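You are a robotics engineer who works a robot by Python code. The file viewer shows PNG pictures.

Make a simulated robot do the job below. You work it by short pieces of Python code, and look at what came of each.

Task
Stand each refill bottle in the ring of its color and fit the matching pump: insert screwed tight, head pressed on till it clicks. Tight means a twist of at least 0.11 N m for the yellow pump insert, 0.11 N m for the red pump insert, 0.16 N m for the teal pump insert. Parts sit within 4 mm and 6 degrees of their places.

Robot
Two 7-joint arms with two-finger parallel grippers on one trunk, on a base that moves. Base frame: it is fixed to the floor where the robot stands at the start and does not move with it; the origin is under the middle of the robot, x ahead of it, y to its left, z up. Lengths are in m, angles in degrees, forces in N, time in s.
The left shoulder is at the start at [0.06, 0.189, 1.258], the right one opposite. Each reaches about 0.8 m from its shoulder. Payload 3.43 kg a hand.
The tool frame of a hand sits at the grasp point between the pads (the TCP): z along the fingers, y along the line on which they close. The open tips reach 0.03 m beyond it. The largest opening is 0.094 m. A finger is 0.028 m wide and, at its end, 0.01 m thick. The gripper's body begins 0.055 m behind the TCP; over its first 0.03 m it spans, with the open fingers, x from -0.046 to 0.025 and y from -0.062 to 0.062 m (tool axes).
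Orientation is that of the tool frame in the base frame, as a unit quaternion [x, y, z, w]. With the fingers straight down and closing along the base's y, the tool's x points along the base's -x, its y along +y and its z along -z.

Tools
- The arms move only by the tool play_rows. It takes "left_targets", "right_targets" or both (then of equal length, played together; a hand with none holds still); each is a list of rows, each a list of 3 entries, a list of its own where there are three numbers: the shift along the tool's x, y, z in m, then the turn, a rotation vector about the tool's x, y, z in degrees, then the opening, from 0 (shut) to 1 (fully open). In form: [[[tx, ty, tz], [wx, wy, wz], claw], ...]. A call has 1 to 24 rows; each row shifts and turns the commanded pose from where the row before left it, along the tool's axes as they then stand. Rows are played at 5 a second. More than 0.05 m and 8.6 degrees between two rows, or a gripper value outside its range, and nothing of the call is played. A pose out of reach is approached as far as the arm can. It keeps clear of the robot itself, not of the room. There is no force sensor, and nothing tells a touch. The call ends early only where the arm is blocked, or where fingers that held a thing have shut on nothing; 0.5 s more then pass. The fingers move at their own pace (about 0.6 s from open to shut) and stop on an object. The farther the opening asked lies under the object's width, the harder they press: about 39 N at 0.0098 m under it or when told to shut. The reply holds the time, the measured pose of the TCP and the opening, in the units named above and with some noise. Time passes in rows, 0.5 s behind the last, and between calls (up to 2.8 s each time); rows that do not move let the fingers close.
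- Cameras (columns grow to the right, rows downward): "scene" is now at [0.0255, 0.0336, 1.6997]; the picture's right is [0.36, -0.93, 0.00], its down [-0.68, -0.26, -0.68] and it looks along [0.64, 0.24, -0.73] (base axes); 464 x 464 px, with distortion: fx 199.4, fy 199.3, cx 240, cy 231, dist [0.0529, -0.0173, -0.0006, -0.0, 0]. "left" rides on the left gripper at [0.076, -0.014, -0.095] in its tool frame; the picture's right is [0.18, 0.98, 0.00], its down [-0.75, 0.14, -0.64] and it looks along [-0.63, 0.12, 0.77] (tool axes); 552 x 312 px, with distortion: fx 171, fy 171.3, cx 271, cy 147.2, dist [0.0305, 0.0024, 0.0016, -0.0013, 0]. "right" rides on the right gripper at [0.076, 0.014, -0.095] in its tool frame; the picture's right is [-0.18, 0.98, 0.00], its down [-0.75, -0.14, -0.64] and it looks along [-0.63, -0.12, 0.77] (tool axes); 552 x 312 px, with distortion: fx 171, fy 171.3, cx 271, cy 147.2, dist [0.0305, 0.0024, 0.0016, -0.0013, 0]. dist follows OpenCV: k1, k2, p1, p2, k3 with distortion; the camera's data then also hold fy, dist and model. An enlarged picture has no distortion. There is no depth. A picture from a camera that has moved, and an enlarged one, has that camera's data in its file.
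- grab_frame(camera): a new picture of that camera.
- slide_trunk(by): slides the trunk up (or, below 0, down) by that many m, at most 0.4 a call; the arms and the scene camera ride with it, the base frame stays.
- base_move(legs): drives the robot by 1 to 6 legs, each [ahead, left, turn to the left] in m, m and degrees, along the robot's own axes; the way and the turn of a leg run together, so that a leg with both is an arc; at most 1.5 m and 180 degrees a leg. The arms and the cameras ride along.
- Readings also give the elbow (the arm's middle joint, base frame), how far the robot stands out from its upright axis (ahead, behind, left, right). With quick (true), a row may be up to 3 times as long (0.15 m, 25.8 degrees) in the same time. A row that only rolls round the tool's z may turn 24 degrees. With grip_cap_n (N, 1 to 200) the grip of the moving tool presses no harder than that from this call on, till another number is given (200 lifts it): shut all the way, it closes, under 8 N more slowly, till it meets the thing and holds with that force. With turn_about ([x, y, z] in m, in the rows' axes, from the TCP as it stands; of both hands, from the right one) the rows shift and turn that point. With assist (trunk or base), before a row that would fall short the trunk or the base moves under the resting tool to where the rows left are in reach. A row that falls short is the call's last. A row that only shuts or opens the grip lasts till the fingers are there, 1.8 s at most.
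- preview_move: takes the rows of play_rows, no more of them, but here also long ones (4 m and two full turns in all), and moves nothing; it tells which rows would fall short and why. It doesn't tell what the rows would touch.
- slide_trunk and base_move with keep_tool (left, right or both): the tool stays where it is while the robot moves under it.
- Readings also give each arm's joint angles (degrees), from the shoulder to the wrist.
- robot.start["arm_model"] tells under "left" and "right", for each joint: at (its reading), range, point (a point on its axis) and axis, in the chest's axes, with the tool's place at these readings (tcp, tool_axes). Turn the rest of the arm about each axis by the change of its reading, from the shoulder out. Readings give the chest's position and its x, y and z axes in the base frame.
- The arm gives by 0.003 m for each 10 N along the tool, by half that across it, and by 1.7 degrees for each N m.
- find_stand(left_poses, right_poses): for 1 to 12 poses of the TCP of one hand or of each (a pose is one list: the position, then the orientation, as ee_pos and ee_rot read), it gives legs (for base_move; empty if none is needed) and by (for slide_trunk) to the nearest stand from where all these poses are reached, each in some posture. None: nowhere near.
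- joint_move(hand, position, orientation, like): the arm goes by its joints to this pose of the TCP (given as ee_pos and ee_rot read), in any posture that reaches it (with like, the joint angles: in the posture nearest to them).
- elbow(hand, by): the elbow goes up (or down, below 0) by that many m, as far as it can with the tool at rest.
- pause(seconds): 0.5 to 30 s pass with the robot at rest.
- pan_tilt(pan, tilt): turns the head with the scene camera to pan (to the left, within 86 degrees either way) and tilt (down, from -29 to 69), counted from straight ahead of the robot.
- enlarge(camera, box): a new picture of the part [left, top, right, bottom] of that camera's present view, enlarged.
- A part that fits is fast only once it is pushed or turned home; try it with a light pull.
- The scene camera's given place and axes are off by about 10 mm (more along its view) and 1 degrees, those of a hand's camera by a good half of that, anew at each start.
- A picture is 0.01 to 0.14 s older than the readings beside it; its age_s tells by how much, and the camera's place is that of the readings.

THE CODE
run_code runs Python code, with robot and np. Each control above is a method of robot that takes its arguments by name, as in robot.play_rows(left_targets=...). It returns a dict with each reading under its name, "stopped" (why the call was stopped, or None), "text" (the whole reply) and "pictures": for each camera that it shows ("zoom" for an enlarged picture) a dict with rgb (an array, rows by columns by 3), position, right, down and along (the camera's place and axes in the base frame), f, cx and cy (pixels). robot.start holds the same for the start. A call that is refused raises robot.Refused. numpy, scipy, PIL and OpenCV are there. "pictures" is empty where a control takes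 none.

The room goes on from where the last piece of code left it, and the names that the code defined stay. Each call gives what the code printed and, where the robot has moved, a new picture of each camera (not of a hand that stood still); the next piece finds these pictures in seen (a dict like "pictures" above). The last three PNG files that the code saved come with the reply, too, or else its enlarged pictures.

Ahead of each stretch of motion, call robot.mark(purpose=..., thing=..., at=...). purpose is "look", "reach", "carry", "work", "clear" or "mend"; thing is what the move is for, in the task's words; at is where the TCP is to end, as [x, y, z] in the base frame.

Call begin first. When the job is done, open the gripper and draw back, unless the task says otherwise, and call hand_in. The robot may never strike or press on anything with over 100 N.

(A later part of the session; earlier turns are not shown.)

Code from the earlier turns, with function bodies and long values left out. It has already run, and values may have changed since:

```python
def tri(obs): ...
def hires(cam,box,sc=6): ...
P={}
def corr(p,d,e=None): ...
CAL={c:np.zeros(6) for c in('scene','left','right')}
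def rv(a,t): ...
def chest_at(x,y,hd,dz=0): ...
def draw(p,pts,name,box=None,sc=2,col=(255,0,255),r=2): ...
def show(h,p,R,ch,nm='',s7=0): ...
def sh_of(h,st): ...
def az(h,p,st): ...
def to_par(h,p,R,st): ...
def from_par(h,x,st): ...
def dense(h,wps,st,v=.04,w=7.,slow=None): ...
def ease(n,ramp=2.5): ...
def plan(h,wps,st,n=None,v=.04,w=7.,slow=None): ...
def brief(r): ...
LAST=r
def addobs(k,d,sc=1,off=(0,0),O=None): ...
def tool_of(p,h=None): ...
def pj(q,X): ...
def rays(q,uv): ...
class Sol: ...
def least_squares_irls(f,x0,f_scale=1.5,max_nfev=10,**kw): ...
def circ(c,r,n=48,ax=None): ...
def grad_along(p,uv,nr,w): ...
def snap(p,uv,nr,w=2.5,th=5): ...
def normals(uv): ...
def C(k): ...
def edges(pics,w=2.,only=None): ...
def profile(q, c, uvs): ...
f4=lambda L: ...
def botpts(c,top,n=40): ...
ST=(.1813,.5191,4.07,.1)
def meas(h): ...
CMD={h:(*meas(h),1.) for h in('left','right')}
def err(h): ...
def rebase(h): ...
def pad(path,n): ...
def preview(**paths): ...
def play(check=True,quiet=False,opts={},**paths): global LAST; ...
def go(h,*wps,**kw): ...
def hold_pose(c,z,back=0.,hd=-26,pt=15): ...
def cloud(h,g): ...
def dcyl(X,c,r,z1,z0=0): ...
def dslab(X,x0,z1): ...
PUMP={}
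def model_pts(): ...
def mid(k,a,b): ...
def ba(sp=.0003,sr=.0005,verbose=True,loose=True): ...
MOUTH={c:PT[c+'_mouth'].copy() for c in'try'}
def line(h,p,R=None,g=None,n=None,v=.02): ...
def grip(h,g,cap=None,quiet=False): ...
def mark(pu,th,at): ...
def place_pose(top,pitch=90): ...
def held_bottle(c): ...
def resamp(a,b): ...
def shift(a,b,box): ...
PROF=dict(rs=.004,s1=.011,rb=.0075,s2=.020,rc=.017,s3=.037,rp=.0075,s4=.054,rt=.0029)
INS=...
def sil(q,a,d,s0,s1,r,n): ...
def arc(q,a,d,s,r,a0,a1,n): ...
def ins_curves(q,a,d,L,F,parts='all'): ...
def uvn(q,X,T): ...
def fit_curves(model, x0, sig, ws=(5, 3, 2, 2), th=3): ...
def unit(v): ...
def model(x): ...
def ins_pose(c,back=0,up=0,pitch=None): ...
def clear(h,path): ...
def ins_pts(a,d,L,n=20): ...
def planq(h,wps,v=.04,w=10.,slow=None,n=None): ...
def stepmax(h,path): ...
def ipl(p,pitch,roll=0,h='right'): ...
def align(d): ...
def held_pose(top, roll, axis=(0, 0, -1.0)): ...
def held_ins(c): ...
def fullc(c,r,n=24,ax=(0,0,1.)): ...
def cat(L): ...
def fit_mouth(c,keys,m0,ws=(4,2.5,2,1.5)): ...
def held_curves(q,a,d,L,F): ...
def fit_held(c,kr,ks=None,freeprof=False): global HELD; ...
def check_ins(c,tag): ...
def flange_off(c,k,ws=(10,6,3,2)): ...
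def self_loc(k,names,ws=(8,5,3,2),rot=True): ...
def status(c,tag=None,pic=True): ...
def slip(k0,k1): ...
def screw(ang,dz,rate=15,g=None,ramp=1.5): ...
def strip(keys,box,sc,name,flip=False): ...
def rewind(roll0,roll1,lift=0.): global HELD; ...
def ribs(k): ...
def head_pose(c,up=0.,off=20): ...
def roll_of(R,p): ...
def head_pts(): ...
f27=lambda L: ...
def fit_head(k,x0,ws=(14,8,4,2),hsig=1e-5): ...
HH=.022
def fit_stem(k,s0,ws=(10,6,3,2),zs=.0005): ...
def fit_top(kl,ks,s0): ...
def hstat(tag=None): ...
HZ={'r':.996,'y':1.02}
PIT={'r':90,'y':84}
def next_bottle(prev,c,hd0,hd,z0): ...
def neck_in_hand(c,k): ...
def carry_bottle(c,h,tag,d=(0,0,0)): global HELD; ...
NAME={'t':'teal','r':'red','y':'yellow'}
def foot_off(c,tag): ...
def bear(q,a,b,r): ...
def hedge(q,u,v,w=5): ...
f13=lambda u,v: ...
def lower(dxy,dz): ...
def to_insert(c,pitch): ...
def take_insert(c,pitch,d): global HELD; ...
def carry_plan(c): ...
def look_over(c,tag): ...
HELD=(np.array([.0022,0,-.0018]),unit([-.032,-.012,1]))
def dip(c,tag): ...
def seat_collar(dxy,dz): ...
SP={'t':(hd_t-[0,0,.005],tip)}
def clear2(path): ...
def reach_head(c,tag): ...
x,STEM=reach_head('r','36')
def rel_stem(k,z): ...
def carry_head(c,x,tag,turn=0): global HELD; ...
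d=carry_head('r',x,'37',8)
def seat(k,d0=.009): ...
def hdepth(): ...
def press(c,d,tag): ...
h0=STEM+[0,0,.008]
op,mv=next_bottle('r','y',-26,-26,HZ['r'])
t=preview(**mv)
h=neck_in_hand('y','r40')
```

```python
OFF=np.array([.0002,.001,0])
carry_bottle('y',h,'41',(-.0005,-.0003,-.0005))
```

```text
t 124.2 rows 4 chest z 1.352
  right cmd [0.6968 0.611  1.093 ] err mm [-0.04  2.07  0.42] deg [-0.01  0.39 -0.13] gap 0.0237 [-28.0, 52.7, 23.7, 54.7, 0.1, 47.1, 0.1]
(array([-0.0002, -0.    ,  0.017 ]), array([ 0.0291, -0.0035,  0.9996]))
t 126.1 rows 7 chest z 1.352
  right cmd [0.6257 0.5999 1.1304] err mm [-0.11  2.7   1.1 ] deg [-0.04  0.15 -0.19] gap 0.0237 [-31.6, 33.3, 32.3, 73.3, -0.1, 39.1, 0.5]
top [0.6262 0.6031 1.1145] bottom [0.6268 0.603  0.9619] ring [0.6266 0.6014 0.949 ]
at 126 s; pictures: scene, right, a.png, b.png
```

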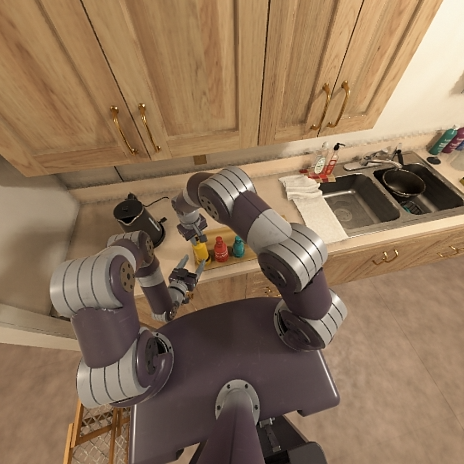

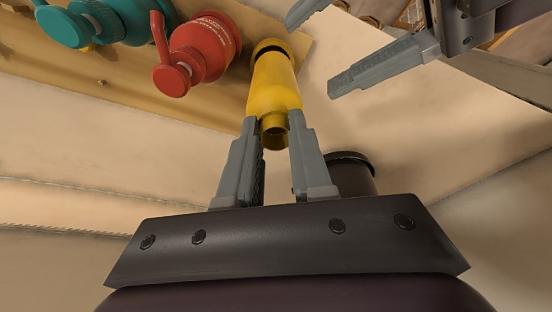

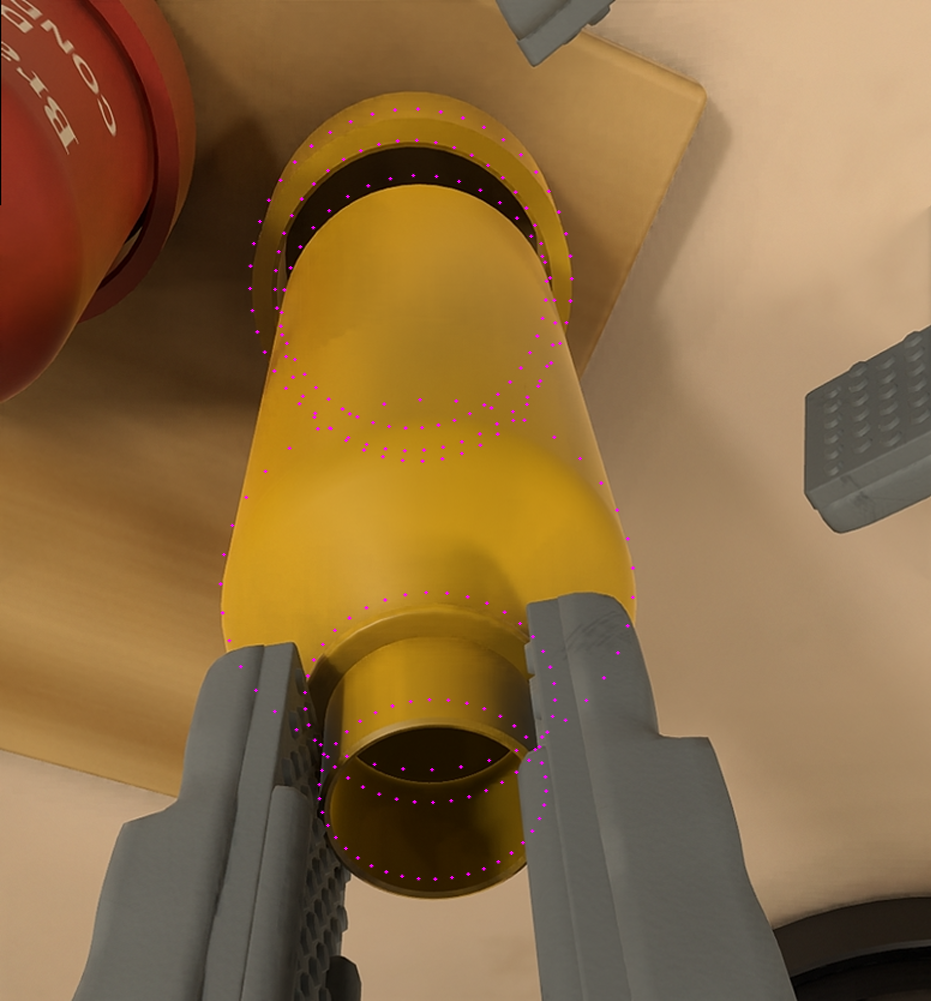

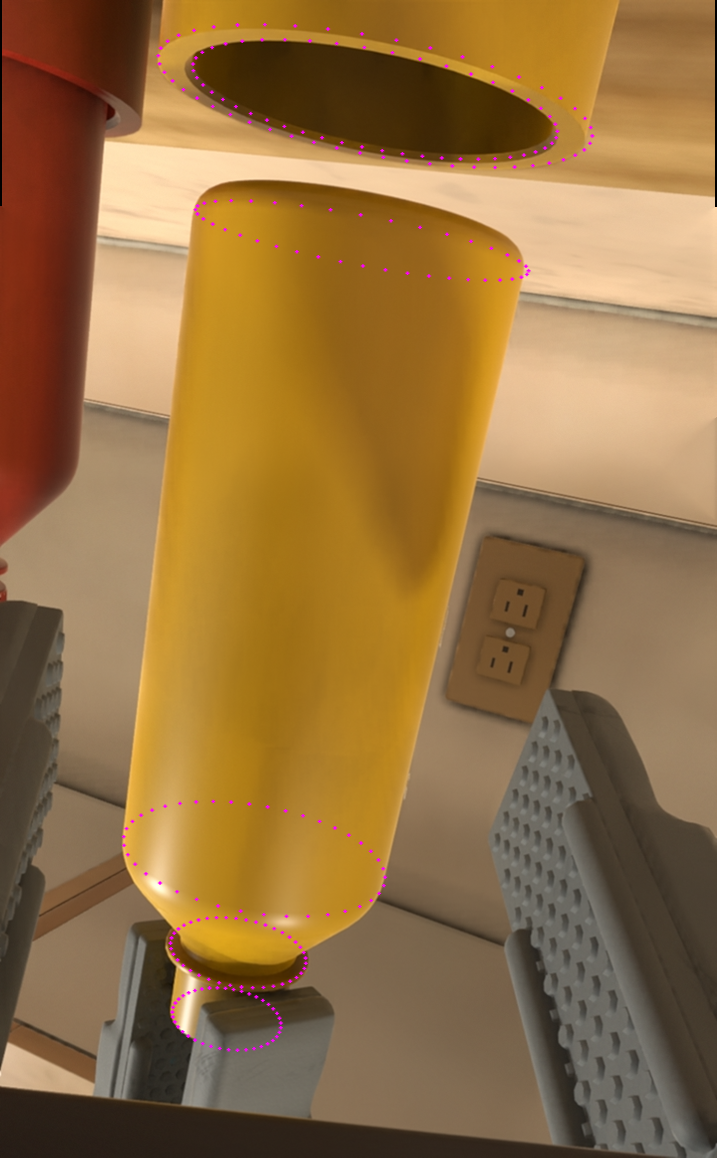

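```python
play(right=lower([0,-.0005],-.0378))
P['l42']=hires('left',[225,0,345,195]);draw(C('l42'),held_bottle('y'),'b.png',None,.8,r=1.2);
g,mv=to_insert('y',0);print(clear2(mv['right']),clear2(mv['left']))
```

```text
t 127.8 rows 6 chest z 1.352
  right cmd [0.6257 0.5994 1.0926] err mm [-1.11  1.85  0.83] deg [-0.15 -0.08 -0.09] gap 0.0237 [-31.7, 37.6, 33.8, 71.6, -0.3, 34.9, 0.7]
top [0.6253 0.6017 1.0764] bottom [0.6265 0.6014 0.9238] ring [0.6266 0.6014 0.949 ]
(19, np.float64(0.04189347481879931), np.float64(8.484437722219823))
right {'counter': (0.0183, 17, 'finger'), 'board': (0.0055, 17, 'finger'), 'tpump': (0.012, 7, 'finger'), 'rpump': (0.0129, 1, 'finger'), 'ybot': (0.0181, 0, 'finger')}
left {'rbot': (0.0111, 14, 'finger'), 'rpump': (0.0233, 14, 'finger'), 'ybot': (0.0059, 14, 'finger')}
every row is in reach
{'tspout': (0.0112, 8, 4), 'tpump': (0.0223, 7, 4), 'rspout': (0.0219, 2, 5), 'rpump': (0.0149, 2, 5)} {'tspout': (0.1132, 14, 5), 'tpump': (0.0952, 14, 5), 'rspout': (0.055, 14, 5), 'rpump': (0.0079, 14, 5)}
at 128 s; pictures: scene, right, b.png
```

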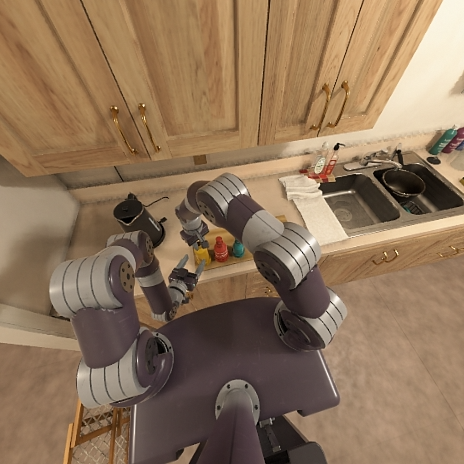

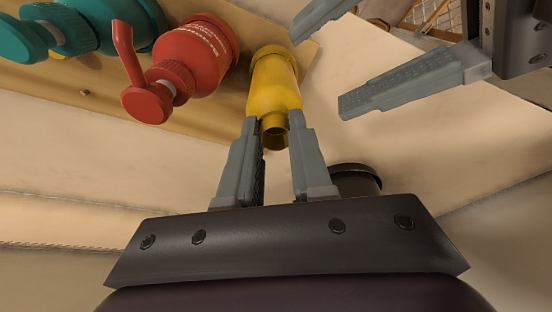

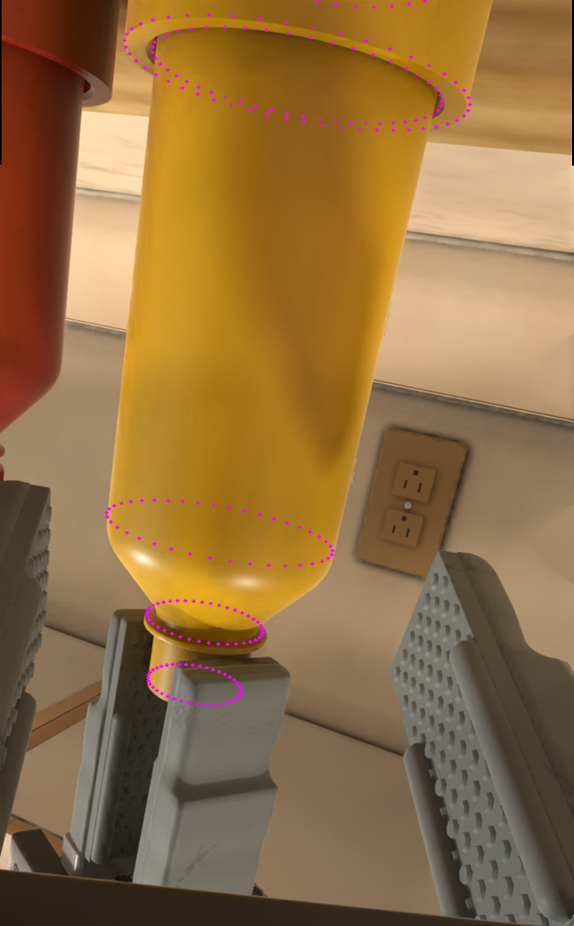

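```python
c='y';p,R,_=CMD['right'];y=INS[c]['a'][1];o=lambda pr:(pr[0]-[.0004,.001,0],pr[1])
mark('clear','yellow refill bottle',p+[0,0,.03]);grip('right',g,quiet=True)
Rr=planq('right',[(*ipl(p+[-.001,-.002,.03],PIT[c]),g),(*ipl([.622,p[1]-.12,p[2]+.06],70),g),(*ipl([.6,y+.085,1.075],40),g),(*o(ins_pose(c,.036,.04,12)),g),(*o(ins_pose(c,.028,.005,0)),g)],v=.045,w=8.5)
print(stepmax('right',Rr),clear2(Rr));clear('right',Rr[1:])
mark('reach','yellow pump insert',ins_pose(c)[0]);play(opts=dict(quick=True),right=Rr,left=mv['left'])
P['s43']=hires('scene',[178,212,310,292])
I=INS[c];p,R=meas('right')
G=np.vstack([ins_pts(I['a'],I['d'],I['L']),circ(MOUTH[c],.012,24)]+[p+R@(np.array([sx*.0135,sy*.0238,.0292])) for sx in(1,-1) for sy in(1,-1)])
draw(C('s43'),G,'a.png',None,2,r=1.2);
```

```text
(20, np.float64(0.041324806950311294), np.float64(8.231624282540336)) {'tspout': (0.0235, 8, 4), 'tpump': (0.0331, 8, 4), 'rspout': (0.0299, 2, 5), 'rpump': (0.0216, 2, 5)}
right {'counter': (0.0183, 18, 'finger'), 'board': (0.0055, 18, 'finger'), 'tpump': (0.0203, 7, 'finger'), 'rpump': (0.0204, 1, 'finger'), 'ybot': (0.0208, 0, 'finger')}
t 133.3 rows 20 chest z 1.3578
  right cmd [0.5973 0.2148 0.9453] err mm [-1.65  0.74  0.61] deg [-0.16  0.14  0.18] gap 0.0462 [48.1, 82.2, 70.4, 36.0, -48.8, -95.6, -6.7]
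  left cmd [0.6161 0.6061 1.0241] err mm [ 0.76 -1.55  0.97] deg [ 0.44 -0.05  0.09] gap 0.066 [-9.1, 52.6, 64.8, 78.2, -20.0, -89.6, -5.8]
at 133 s; pictures: scene, right, left, a.png
```

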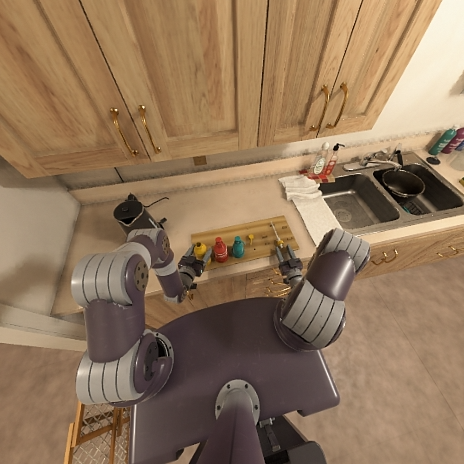

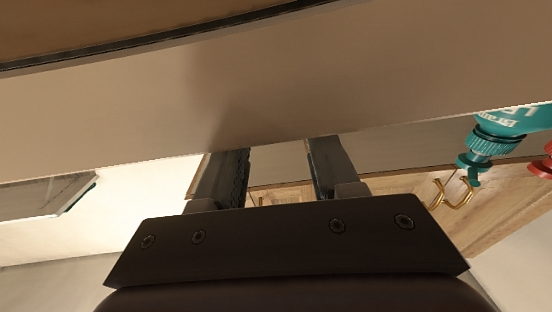

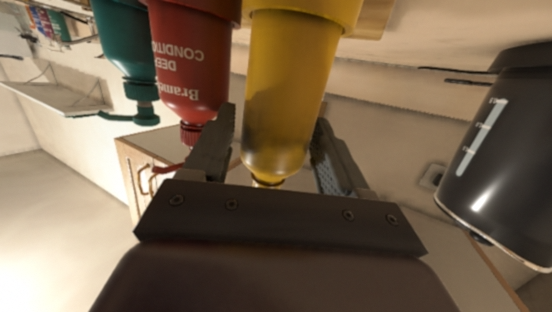

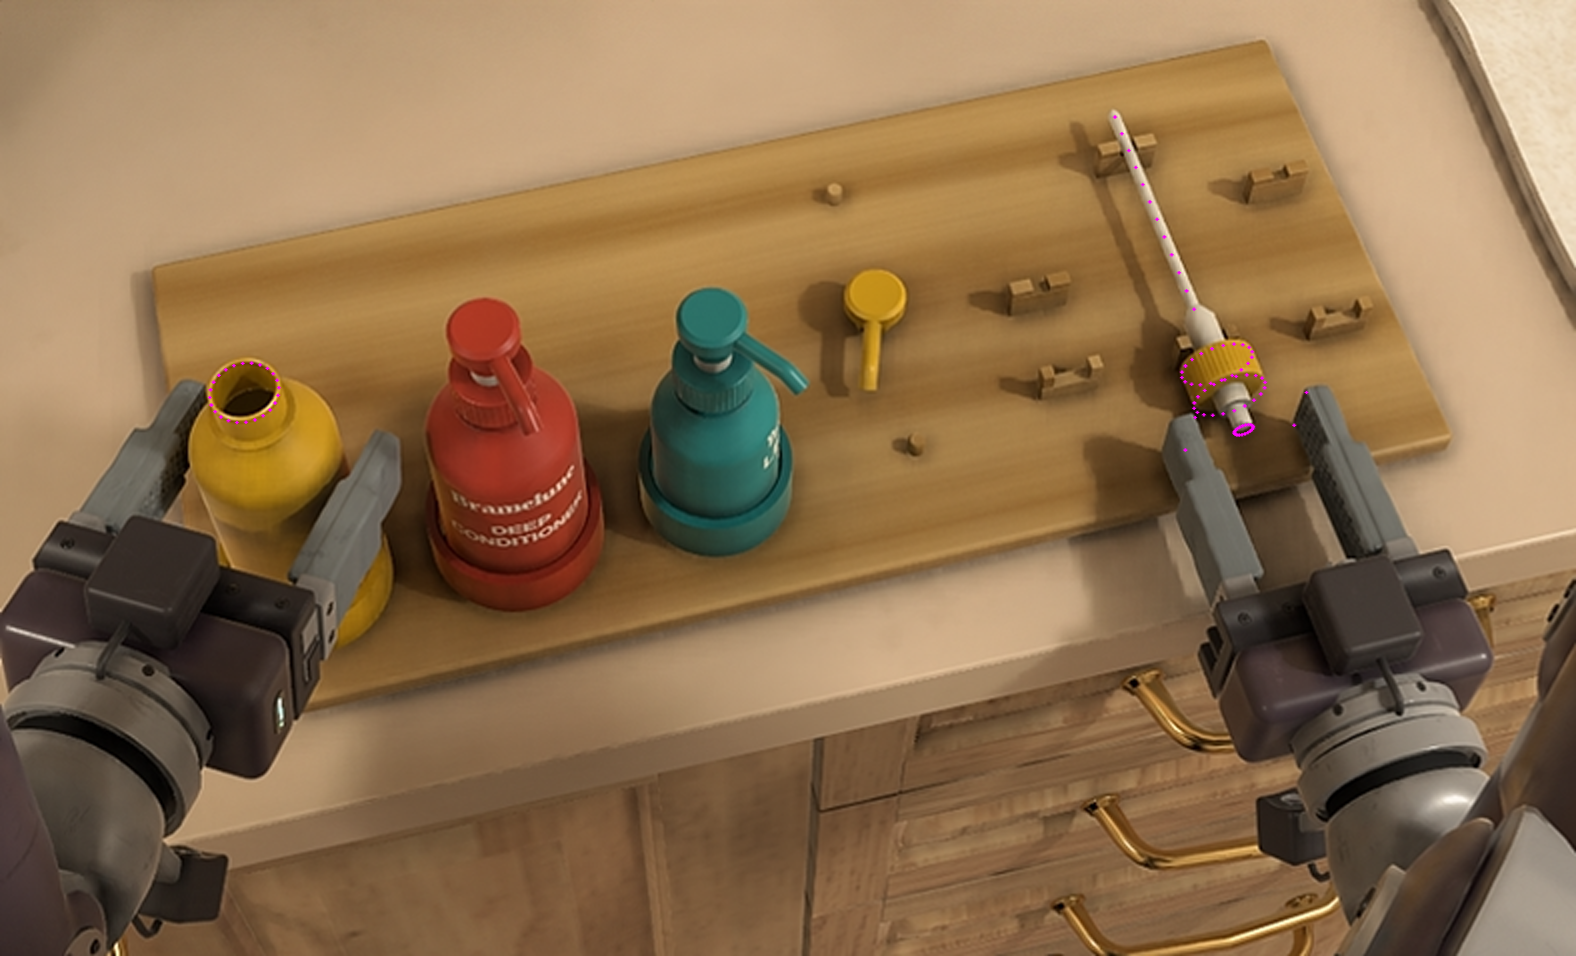

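```python
p,R=ins_pose('y',0,0,0)
play(right=line('right',p+[.0002,-.001,.0008],R,n=4),left=line('left',CMD['left'][0]+[0,.0013,0],g=0,n=4),opts=dict(grip_cap_n=28))
print('off',(meas('right')[0]-p)*1000);assert np.abs(meas('right')[0]-p).max()<.003
grip('right',0,16);assert abs(LAST['right_finger_gap']-.03)<.002
p,R=meas('right');I=INS['y'];HELD=(R.T@(I['a']-p),R.T@I['d']);HELD[0][1]=0;HELD[1][1]=0;print(HELD)
MOUTH['y'][2]=1.0775;OFF=np.array([.0002,.0015,-.0005]);Rr=carry_plan('y');show('right',*Rr[-1][:2],chest_at(*ST));show('right',*Rr[-3][:2],chest_at(*ST))
```

```text
t 135.4 rows 4 chest z 1.3578
  right cmd [0.6259 0.2169 0.9411] err mm [-0.42  3.12  0.68] deg [-0.11  0.27  0.03] gap 0.0462 [41.8, 84.3, 67.0, 34.4, -42.2, -94.0, -4.0]
  left cmd [0.6161 0.6074 1.0241] err mm [ 0.73 -1.11  0.85] deg [ 0.16  0.27 -0.39] gap 0.0527 [-8.1, 52.5, 64.7, 78.2, -21.5, -89.1, -5.8]
off [-0.2176  2.1196  1.484 ]
t 136.8 rows 1 chest z 1.3578
  right cmd [0.6259 0.2169 0.9411] err mm [0.1  2.44 1.88] deg [ 0.04  0.14 -0.01] gap 0.0301 [41.8, 84.3, 67.0, 34.4, -42.2, -94.2, -3.8]
(array([ 0.0027,  0.    , -0.0021]), array([-0.0036,  0.    ,  1.    ]))
(24, np.float64(0.030934659045037134), np.float64(11.995121987392325))
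right {'counter': (0.0129, 0, 'body'), 'board': (0.0111, 0, 'finger')}
[[0.785, 0.229, 0.974], [0.783, 0.225, 1.015], [0.773, 0.228, 1.026], [0.759, 0.253, 1.035], [0.748, 0.297, 1.052], [0.735, 0.351, 1.073], [0.719, 0.408, 1.092], [0.7, 0.463, 1.106], [0.679, 0.511, 1.109], [0.657, 0.551, 1.102], [0.635, 0.586, 1.093], [0.626, 0.6, 1.088]]
every row is in reach
         [-32.  35.   5.  88.  -0.  53. 160.] m 2 phi (126, 127)
         [-30.  35.  -5.  99.  -0.  46. 153.] m 9 phi (123, 130)
at 137 s; pictures: scene, right, left
```

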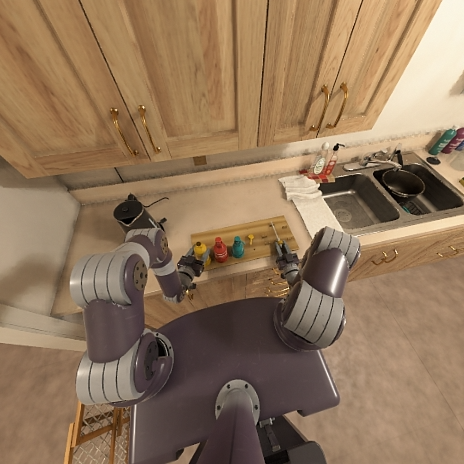

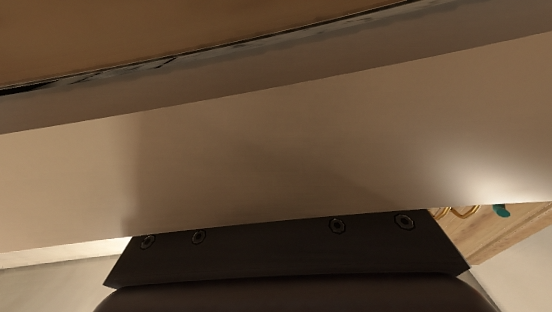

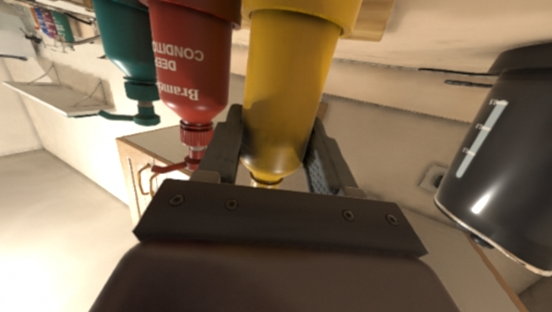

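```python
c='y';I=INS[c];p,R,_=CMD['right'];a_=np.radians(az('right',MOUTH[c],ST));lean=lambda t:unit([np.cos(a_)*np.tan(np.radians(t)),np.sin(a_)*np.tan(np.radians(t)),-1])
pe,Re=held_pose(MOUTH[c]+[0,0,.011]-OFF-I['L']*lean(4),-160,lean(4))
Rr=planq('right',[(p+[-.002,0,.03],R,0),(*ipl([.618,p[1]+.15*(pe[1]-p[1]),p[2]+.55*(pe[2]-p[2])],28,-40),0),(*ipl([.616,p[1]+.75*(pe[1]-p[1]),pe[2]+.011],70,-125),0),(pe,Re,0)],v=.045,w=10.5,n=24)
print(stepmax('right',Rr),clear2(Rr));print(np.array([x[0]+x[1]@(HELD[0]+HELD[1]*I['L']) for x in Rr])[11:].round(3).tolist())
mark('carry','yellow pump insert',MOUTH[c]+[0,0,.022]);play(right=Rr,opts=dict(quick=True))
look_over('y','44')
```

```text
(24, np.float64(0.030732640560817124), np.float64(11.971878893972775)) {'tspout': (0.0976, 10, 4), 'tpump': (0.104, 10, 4), 'rspout': (0.1356, 14, 4), 'rpump': (0.1355, 14, 4)}
[[0.732, 0.346, 1.074], [0.724, 0.375, 1.084], [0.715, 0.403, 1.094], [0.705, 0.431, 1.101], [0.696, 0.458, 1.107], [0.685, 0.483, 1.111], [0.675, 0.507, 1.111], [0.664, 0.528, 1.108], [0.654, 0.548, 1.105], [0.644, 0.567, 1.1], [0.634, 0.586, 1.095], [0.628, 0.596, 1.091], [0.626, 0.6, 1.089]]
t 142.7 rows 24 chest z 1.3554
  right cmd [0.6145 0.5926 1.2506] err mm [1.25 1.95 3.06] deg [0.08 0.16 0.14] gap 0.0301 [-31.7, 21.2, 23.5, 82.2, 0.1, 48.9, -159.8]
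(array([0.4251, 1.2194, 1.1744]), array([-0.0289,  0.1606, -0.2451]))
at 143 s; pictures: scene, right, a.png, b.png
```

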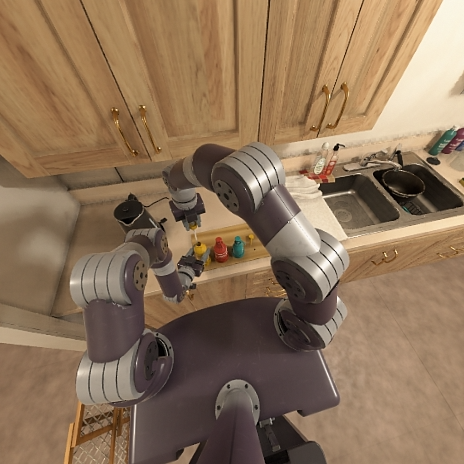

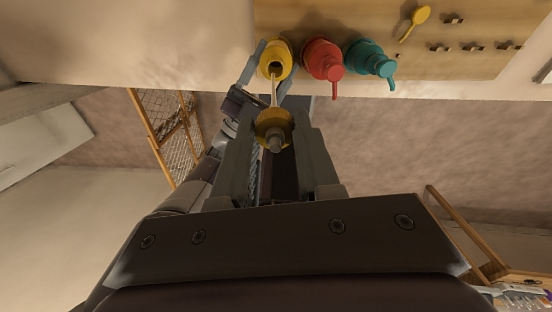

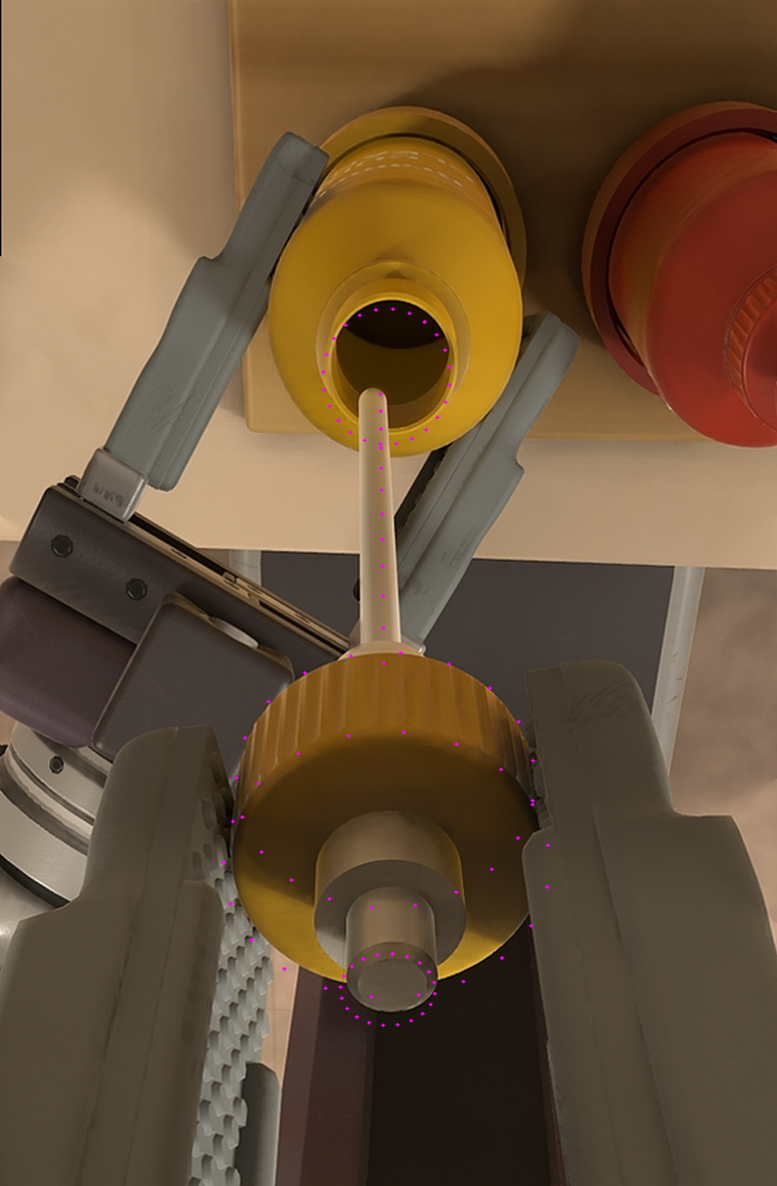

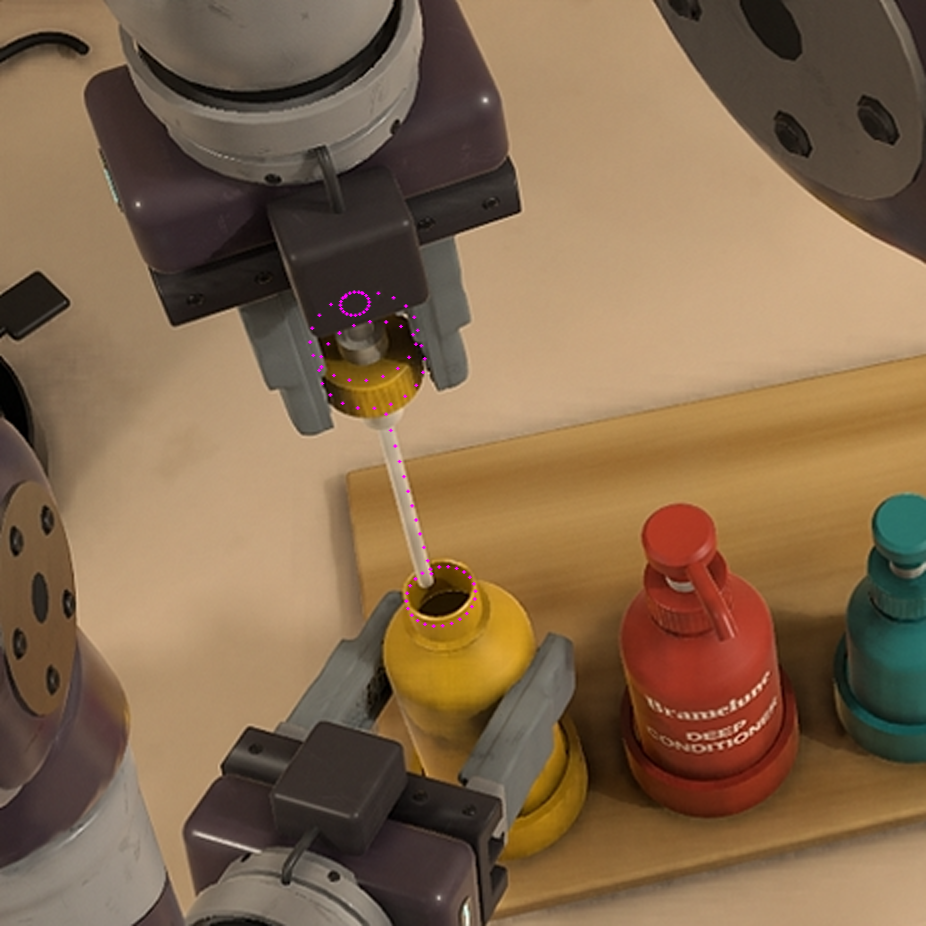

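```python
m0=tri([(C('r44'),392/1.3,362/1.3),(C('s44'),441/2,591/2)]);print(m0)
m,M1=fit_mouth('y',['r44','s44'],m0[0])
HELD=(np.array([.0026,0.0003,-.0008]),unit([-.004,-.012,1]))
M2=fit_held('y','r44','s44')
draw(C('r44'),np.vstack([M1[0][1],M2[0][1],M2[1][1]]),'a.png',[150,180,450,800],2.1,r=1.5);
```

```text
(array([0.6291, 0.6008, 1.0761]), array([0.0003, 0.0003]))
fit n 67 median px 0.52
mouth [0.6293 0.601  1.0768 0.0107 0.0162] sd [0.0777 0.0785 0.3074 0.0858 0.5728] off ring [ 2.7541 -0.4174] dz 0.37846799756957594
fit n 110 median px 0.28
held [ 0.0017  0.0002 -0.0003 -0.0026 -0.0117  0.009   0.0168  0.0319  0.0154] sd [0.1208 0.033  0.1654 1.005  0.5346 0.0099 0.0099 0.01   0.0101]
at 143 s; pictures: a.png
```

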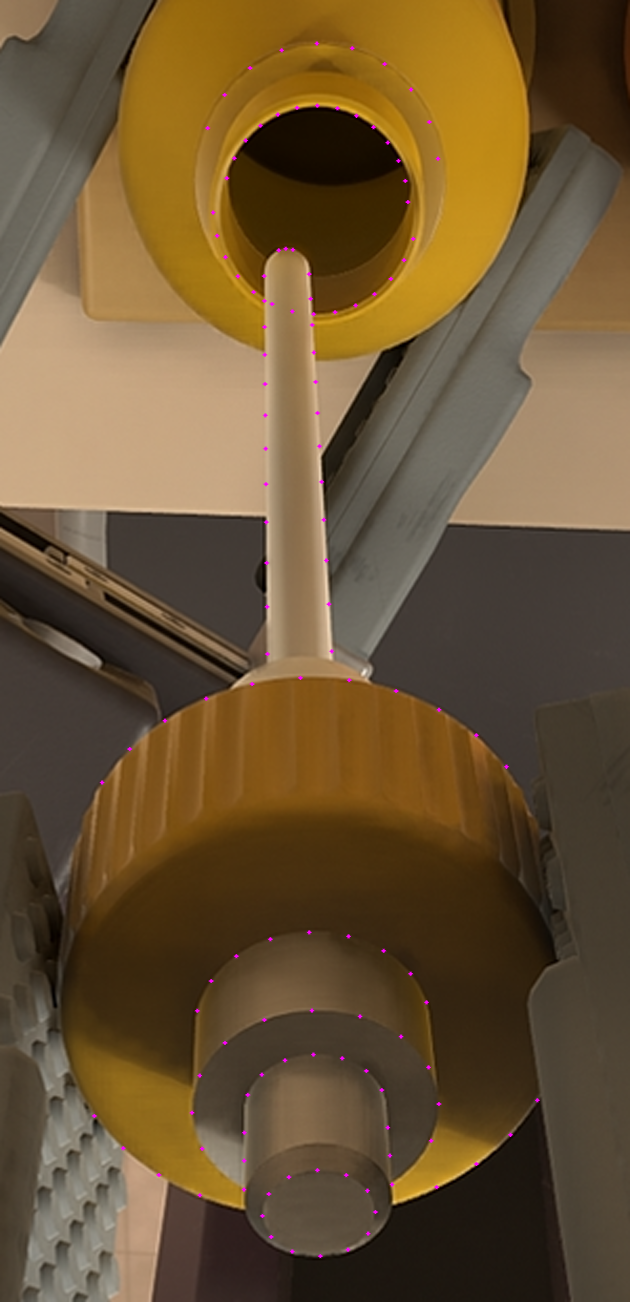

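```python
MOUTH['y']=m.copy();OFF=np.array([.0004,.0018,.0006])
a,d,L=held_ins('y');print('tip-mouth',(a+d*L-m)*1000)
e=dip('y','45')
```

```text
tip-mouth [-3.3778  2.5846 13.4903]
t 145.1 rows 10 chest z 1.3554
  right cmd [0.6272 0.599  1.1108] err mm [-0.07  1.78 -0.85] deg [-0.    0.03  0.01] gap 0.0301 [-31.7, 40.0, 27.8, 73.3, -1.1, 38.8, -158.4]
collar bottom - mouth mm [-0.4867 -0.0249  1.5479] axis [-0.0005 -0.     -1.    ] left err [0.32 1.34 1.2 ] [-0.05  0.16 -0.24]
fit n 28 median px 0.33
seen flange off [-0.3254  0.4933  0.    ] collar-neck [-0.1613 -0.5182  1.5479]
at 145 s; pictures: scene, right, a.png, b.png
```

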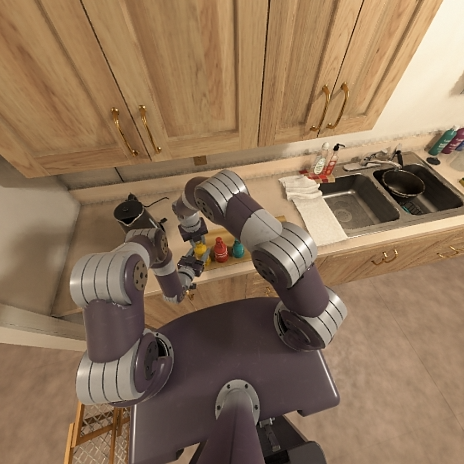

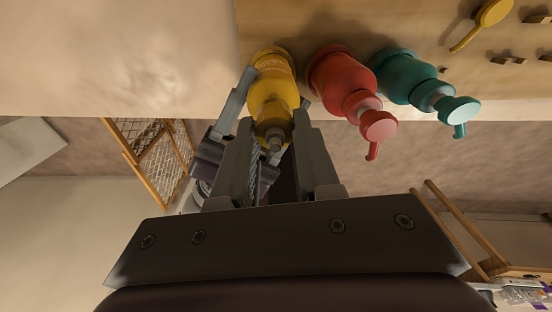

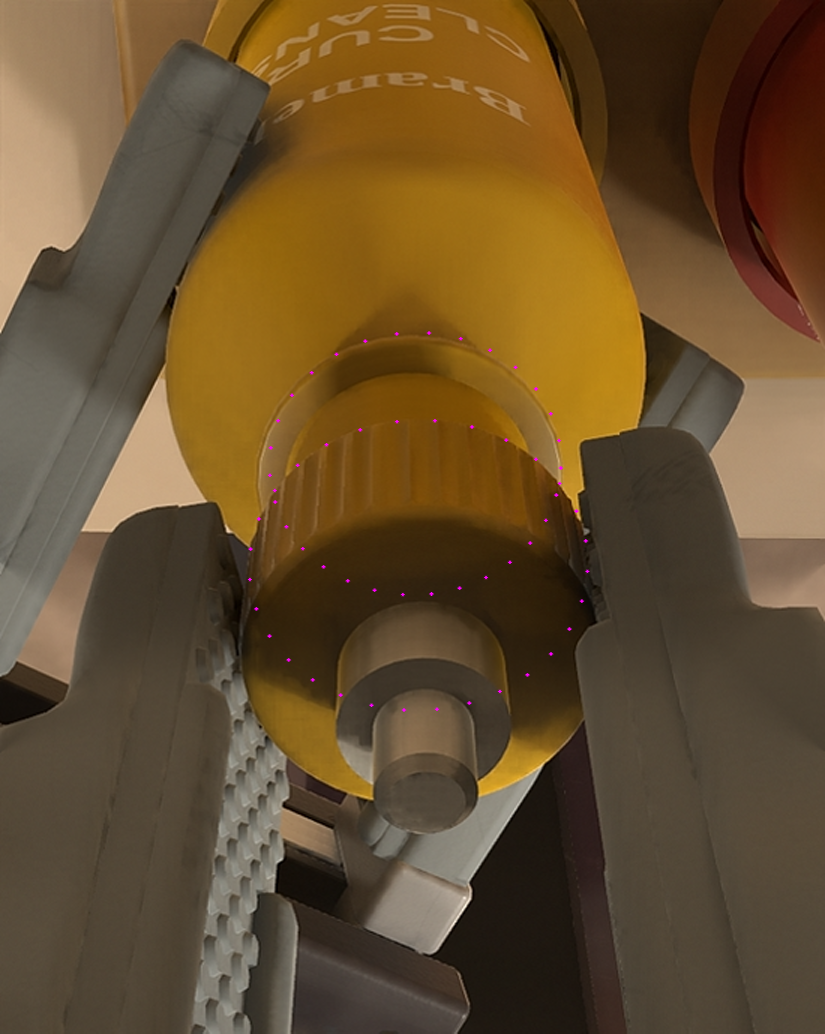

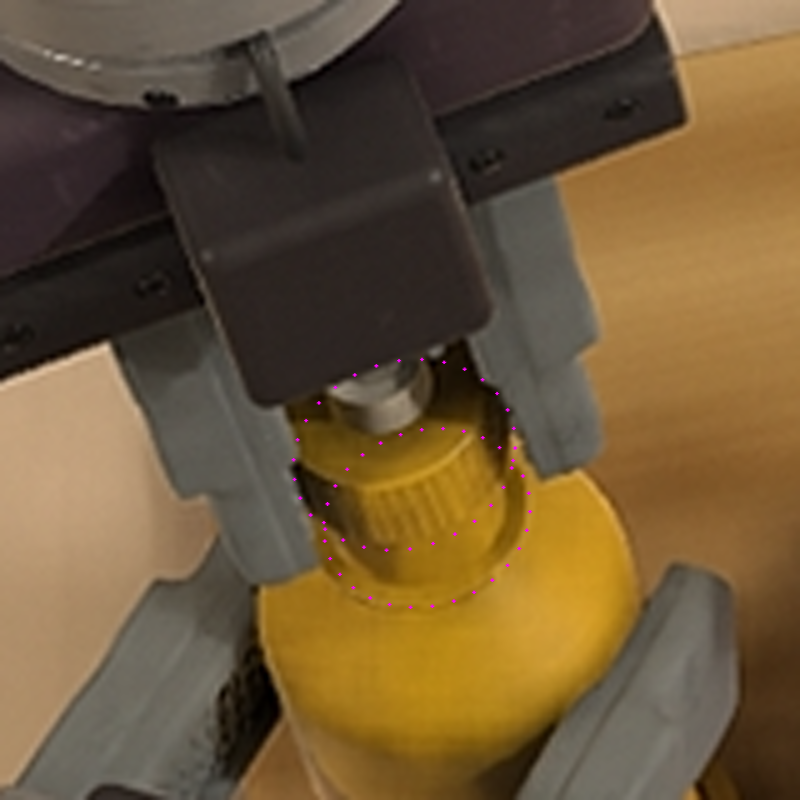

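```python
play(right=seat_collar([0,.0005],-.0113),quiet=True);status('y','46',False)
a,d,L=held_ins('y');dep=(MOUTH['y']-a-.032*d)[2];print(dep,slip('r45','r46'));assert dep>.0055
S=screw(320,.0028,rate=17);print(clear2(S))
mark('work','yellow pump insert',CMD['right'][0]-[0,0,.004])
play(right=S,quiet=True,opts=dict(quick=True,grip_cap_n=15));status('y','47')
strip(['l46','l47'],[130,420,400,580],2.5,'b.png',True);strip(['r46','r47'],[150,235,410,420],2.5,'c.png')
```

```text
t 146.4 depth cmd 8.90 meas 6.22 | R err [-1.41  1.35  2.68] [ 0.03 -0.02 -0.16] | L err [0.2  1.39 0.99] [-0.079  0.117 -0.23 ] j7 -158.4 gap 0.0301
0.006223690783726282 [ 0.66 -0.55]
{'tspout': (0.1305, 13, 5), 'tpump': (0.121, 13, 5), 'rspout': (0.0483, 13, 5), 'rpump': (0.0391, 13, 5)}
t 151.0 depth cmd 11.70 meas 9.80 | R err [-0.18  1.98  1.91] [ 0.09  0.4  -0.06] | L err [ 0.82  1.7  -0.09] [ 0.049 -0.099 -0.38 ] j7 161.0 gap 0.0301
at 151 s; pictures: scene, right, a.png, b.png, c.png
```

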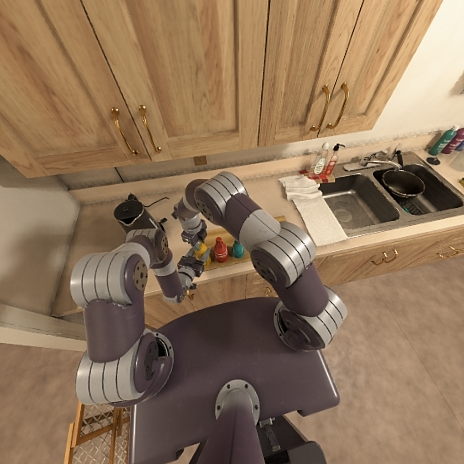

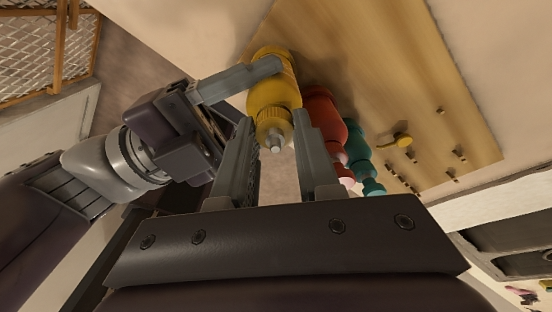

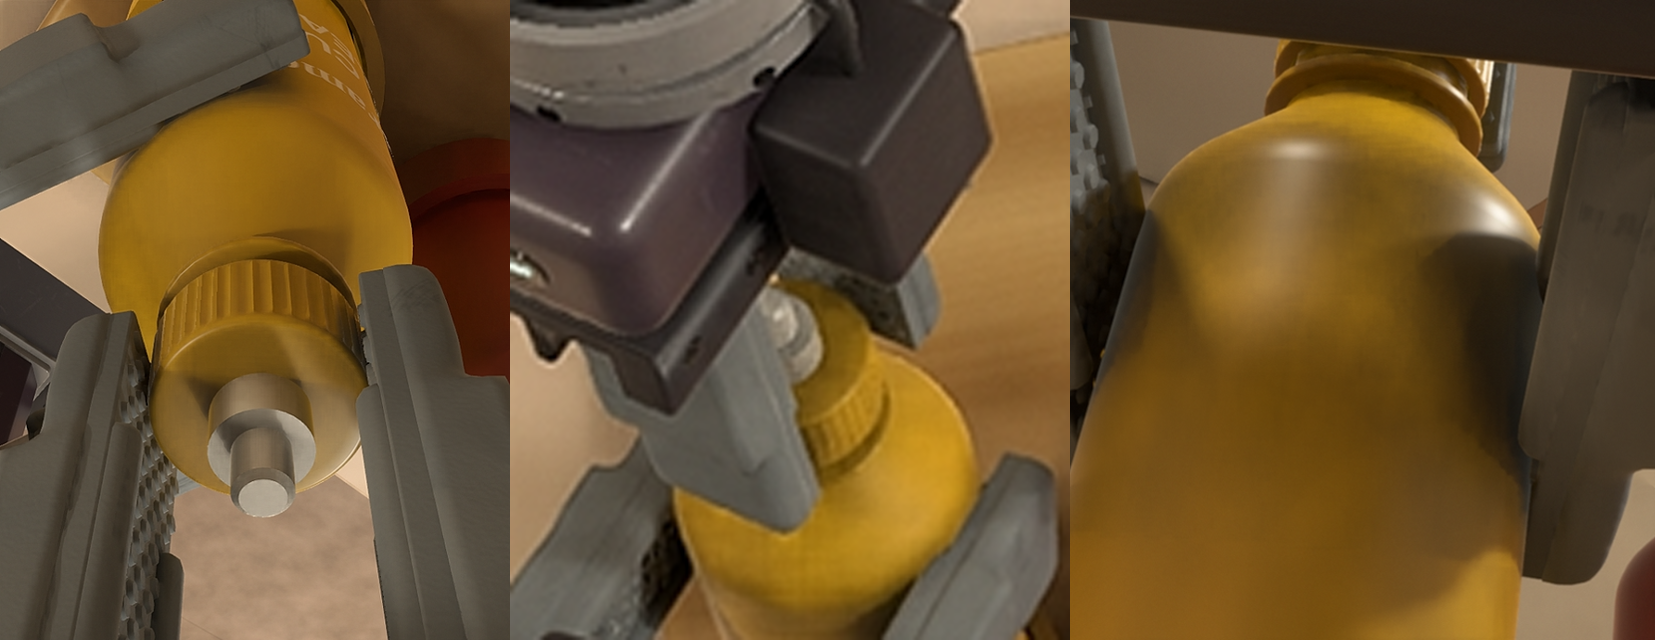

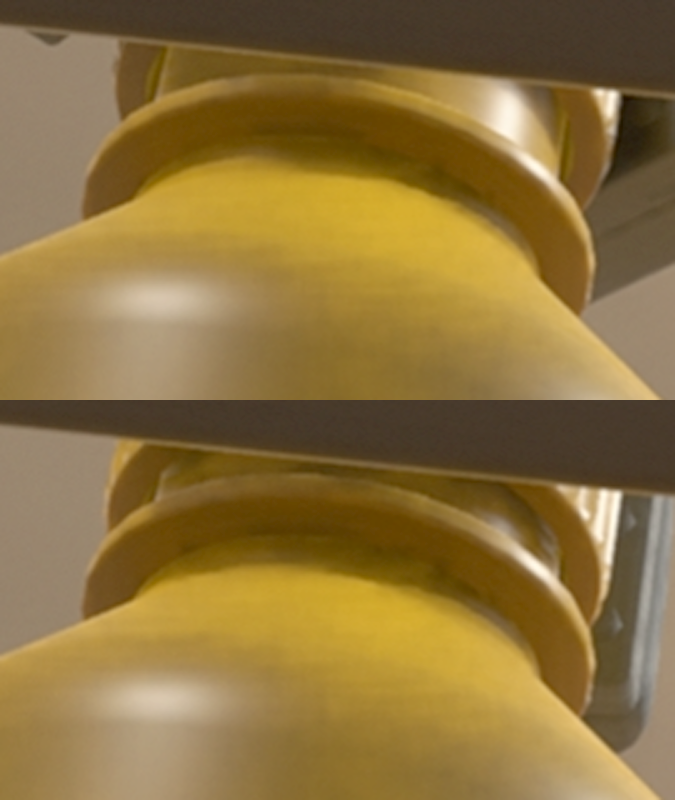

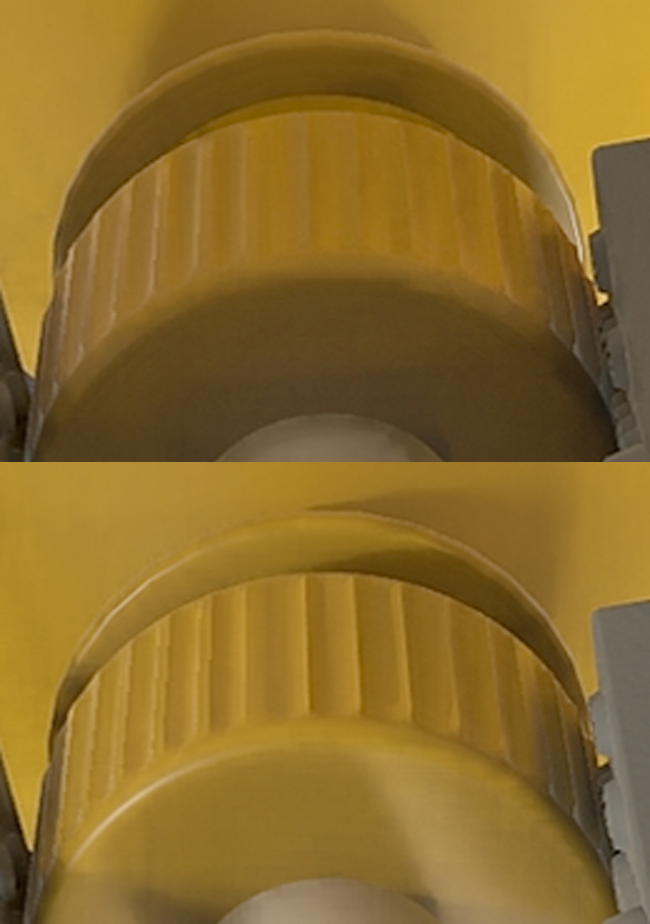

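```python
rewind(160,-140,0.);status('y','48',False)
grip('right',0,17,quiet=True);status('y','49',False)
play(right=screw(240,.002,rate=16,ramp=2.5),quiet=True,opts=dict(quick=True));status('y','50')
strip(['l49','l50'],[130,420,400,580],2.5,'b.png',True);strip(['r49','r50'],[150,235,410,420],2.5,'c.png')
```

```text
t 155.1 depth cmd 11.70 meas 10.81 | R err [1.28 2.27 0.89] [0.19 0.12 0.16] | L err [ 0.63  0.88 -0.27] [ 0.142  0.125 -0.351] j7 -140.1 gap 0.0421
t 156.0 depth cmd 11.70 meas 9.72 | R err [-0.28  1.52  1.98] [0.13 0.28 0.12] | L err [ 0.63  0.87 -0.28] [ 0.129  0.135 -0.358] j7 -140.3 gap 0.0301
t 159.9 depth cmd 13.70 meas 12.37 | R err [0.33 2.53 1.33] [-0.13  0.3   0.68] | L err [ 1.64  1.43 -0.09] [-0.209  0.258 -0.808] j7 99.4 gap 0.0301
at 160 s; pictures: scene, right, a.png, b.png, c.png
```

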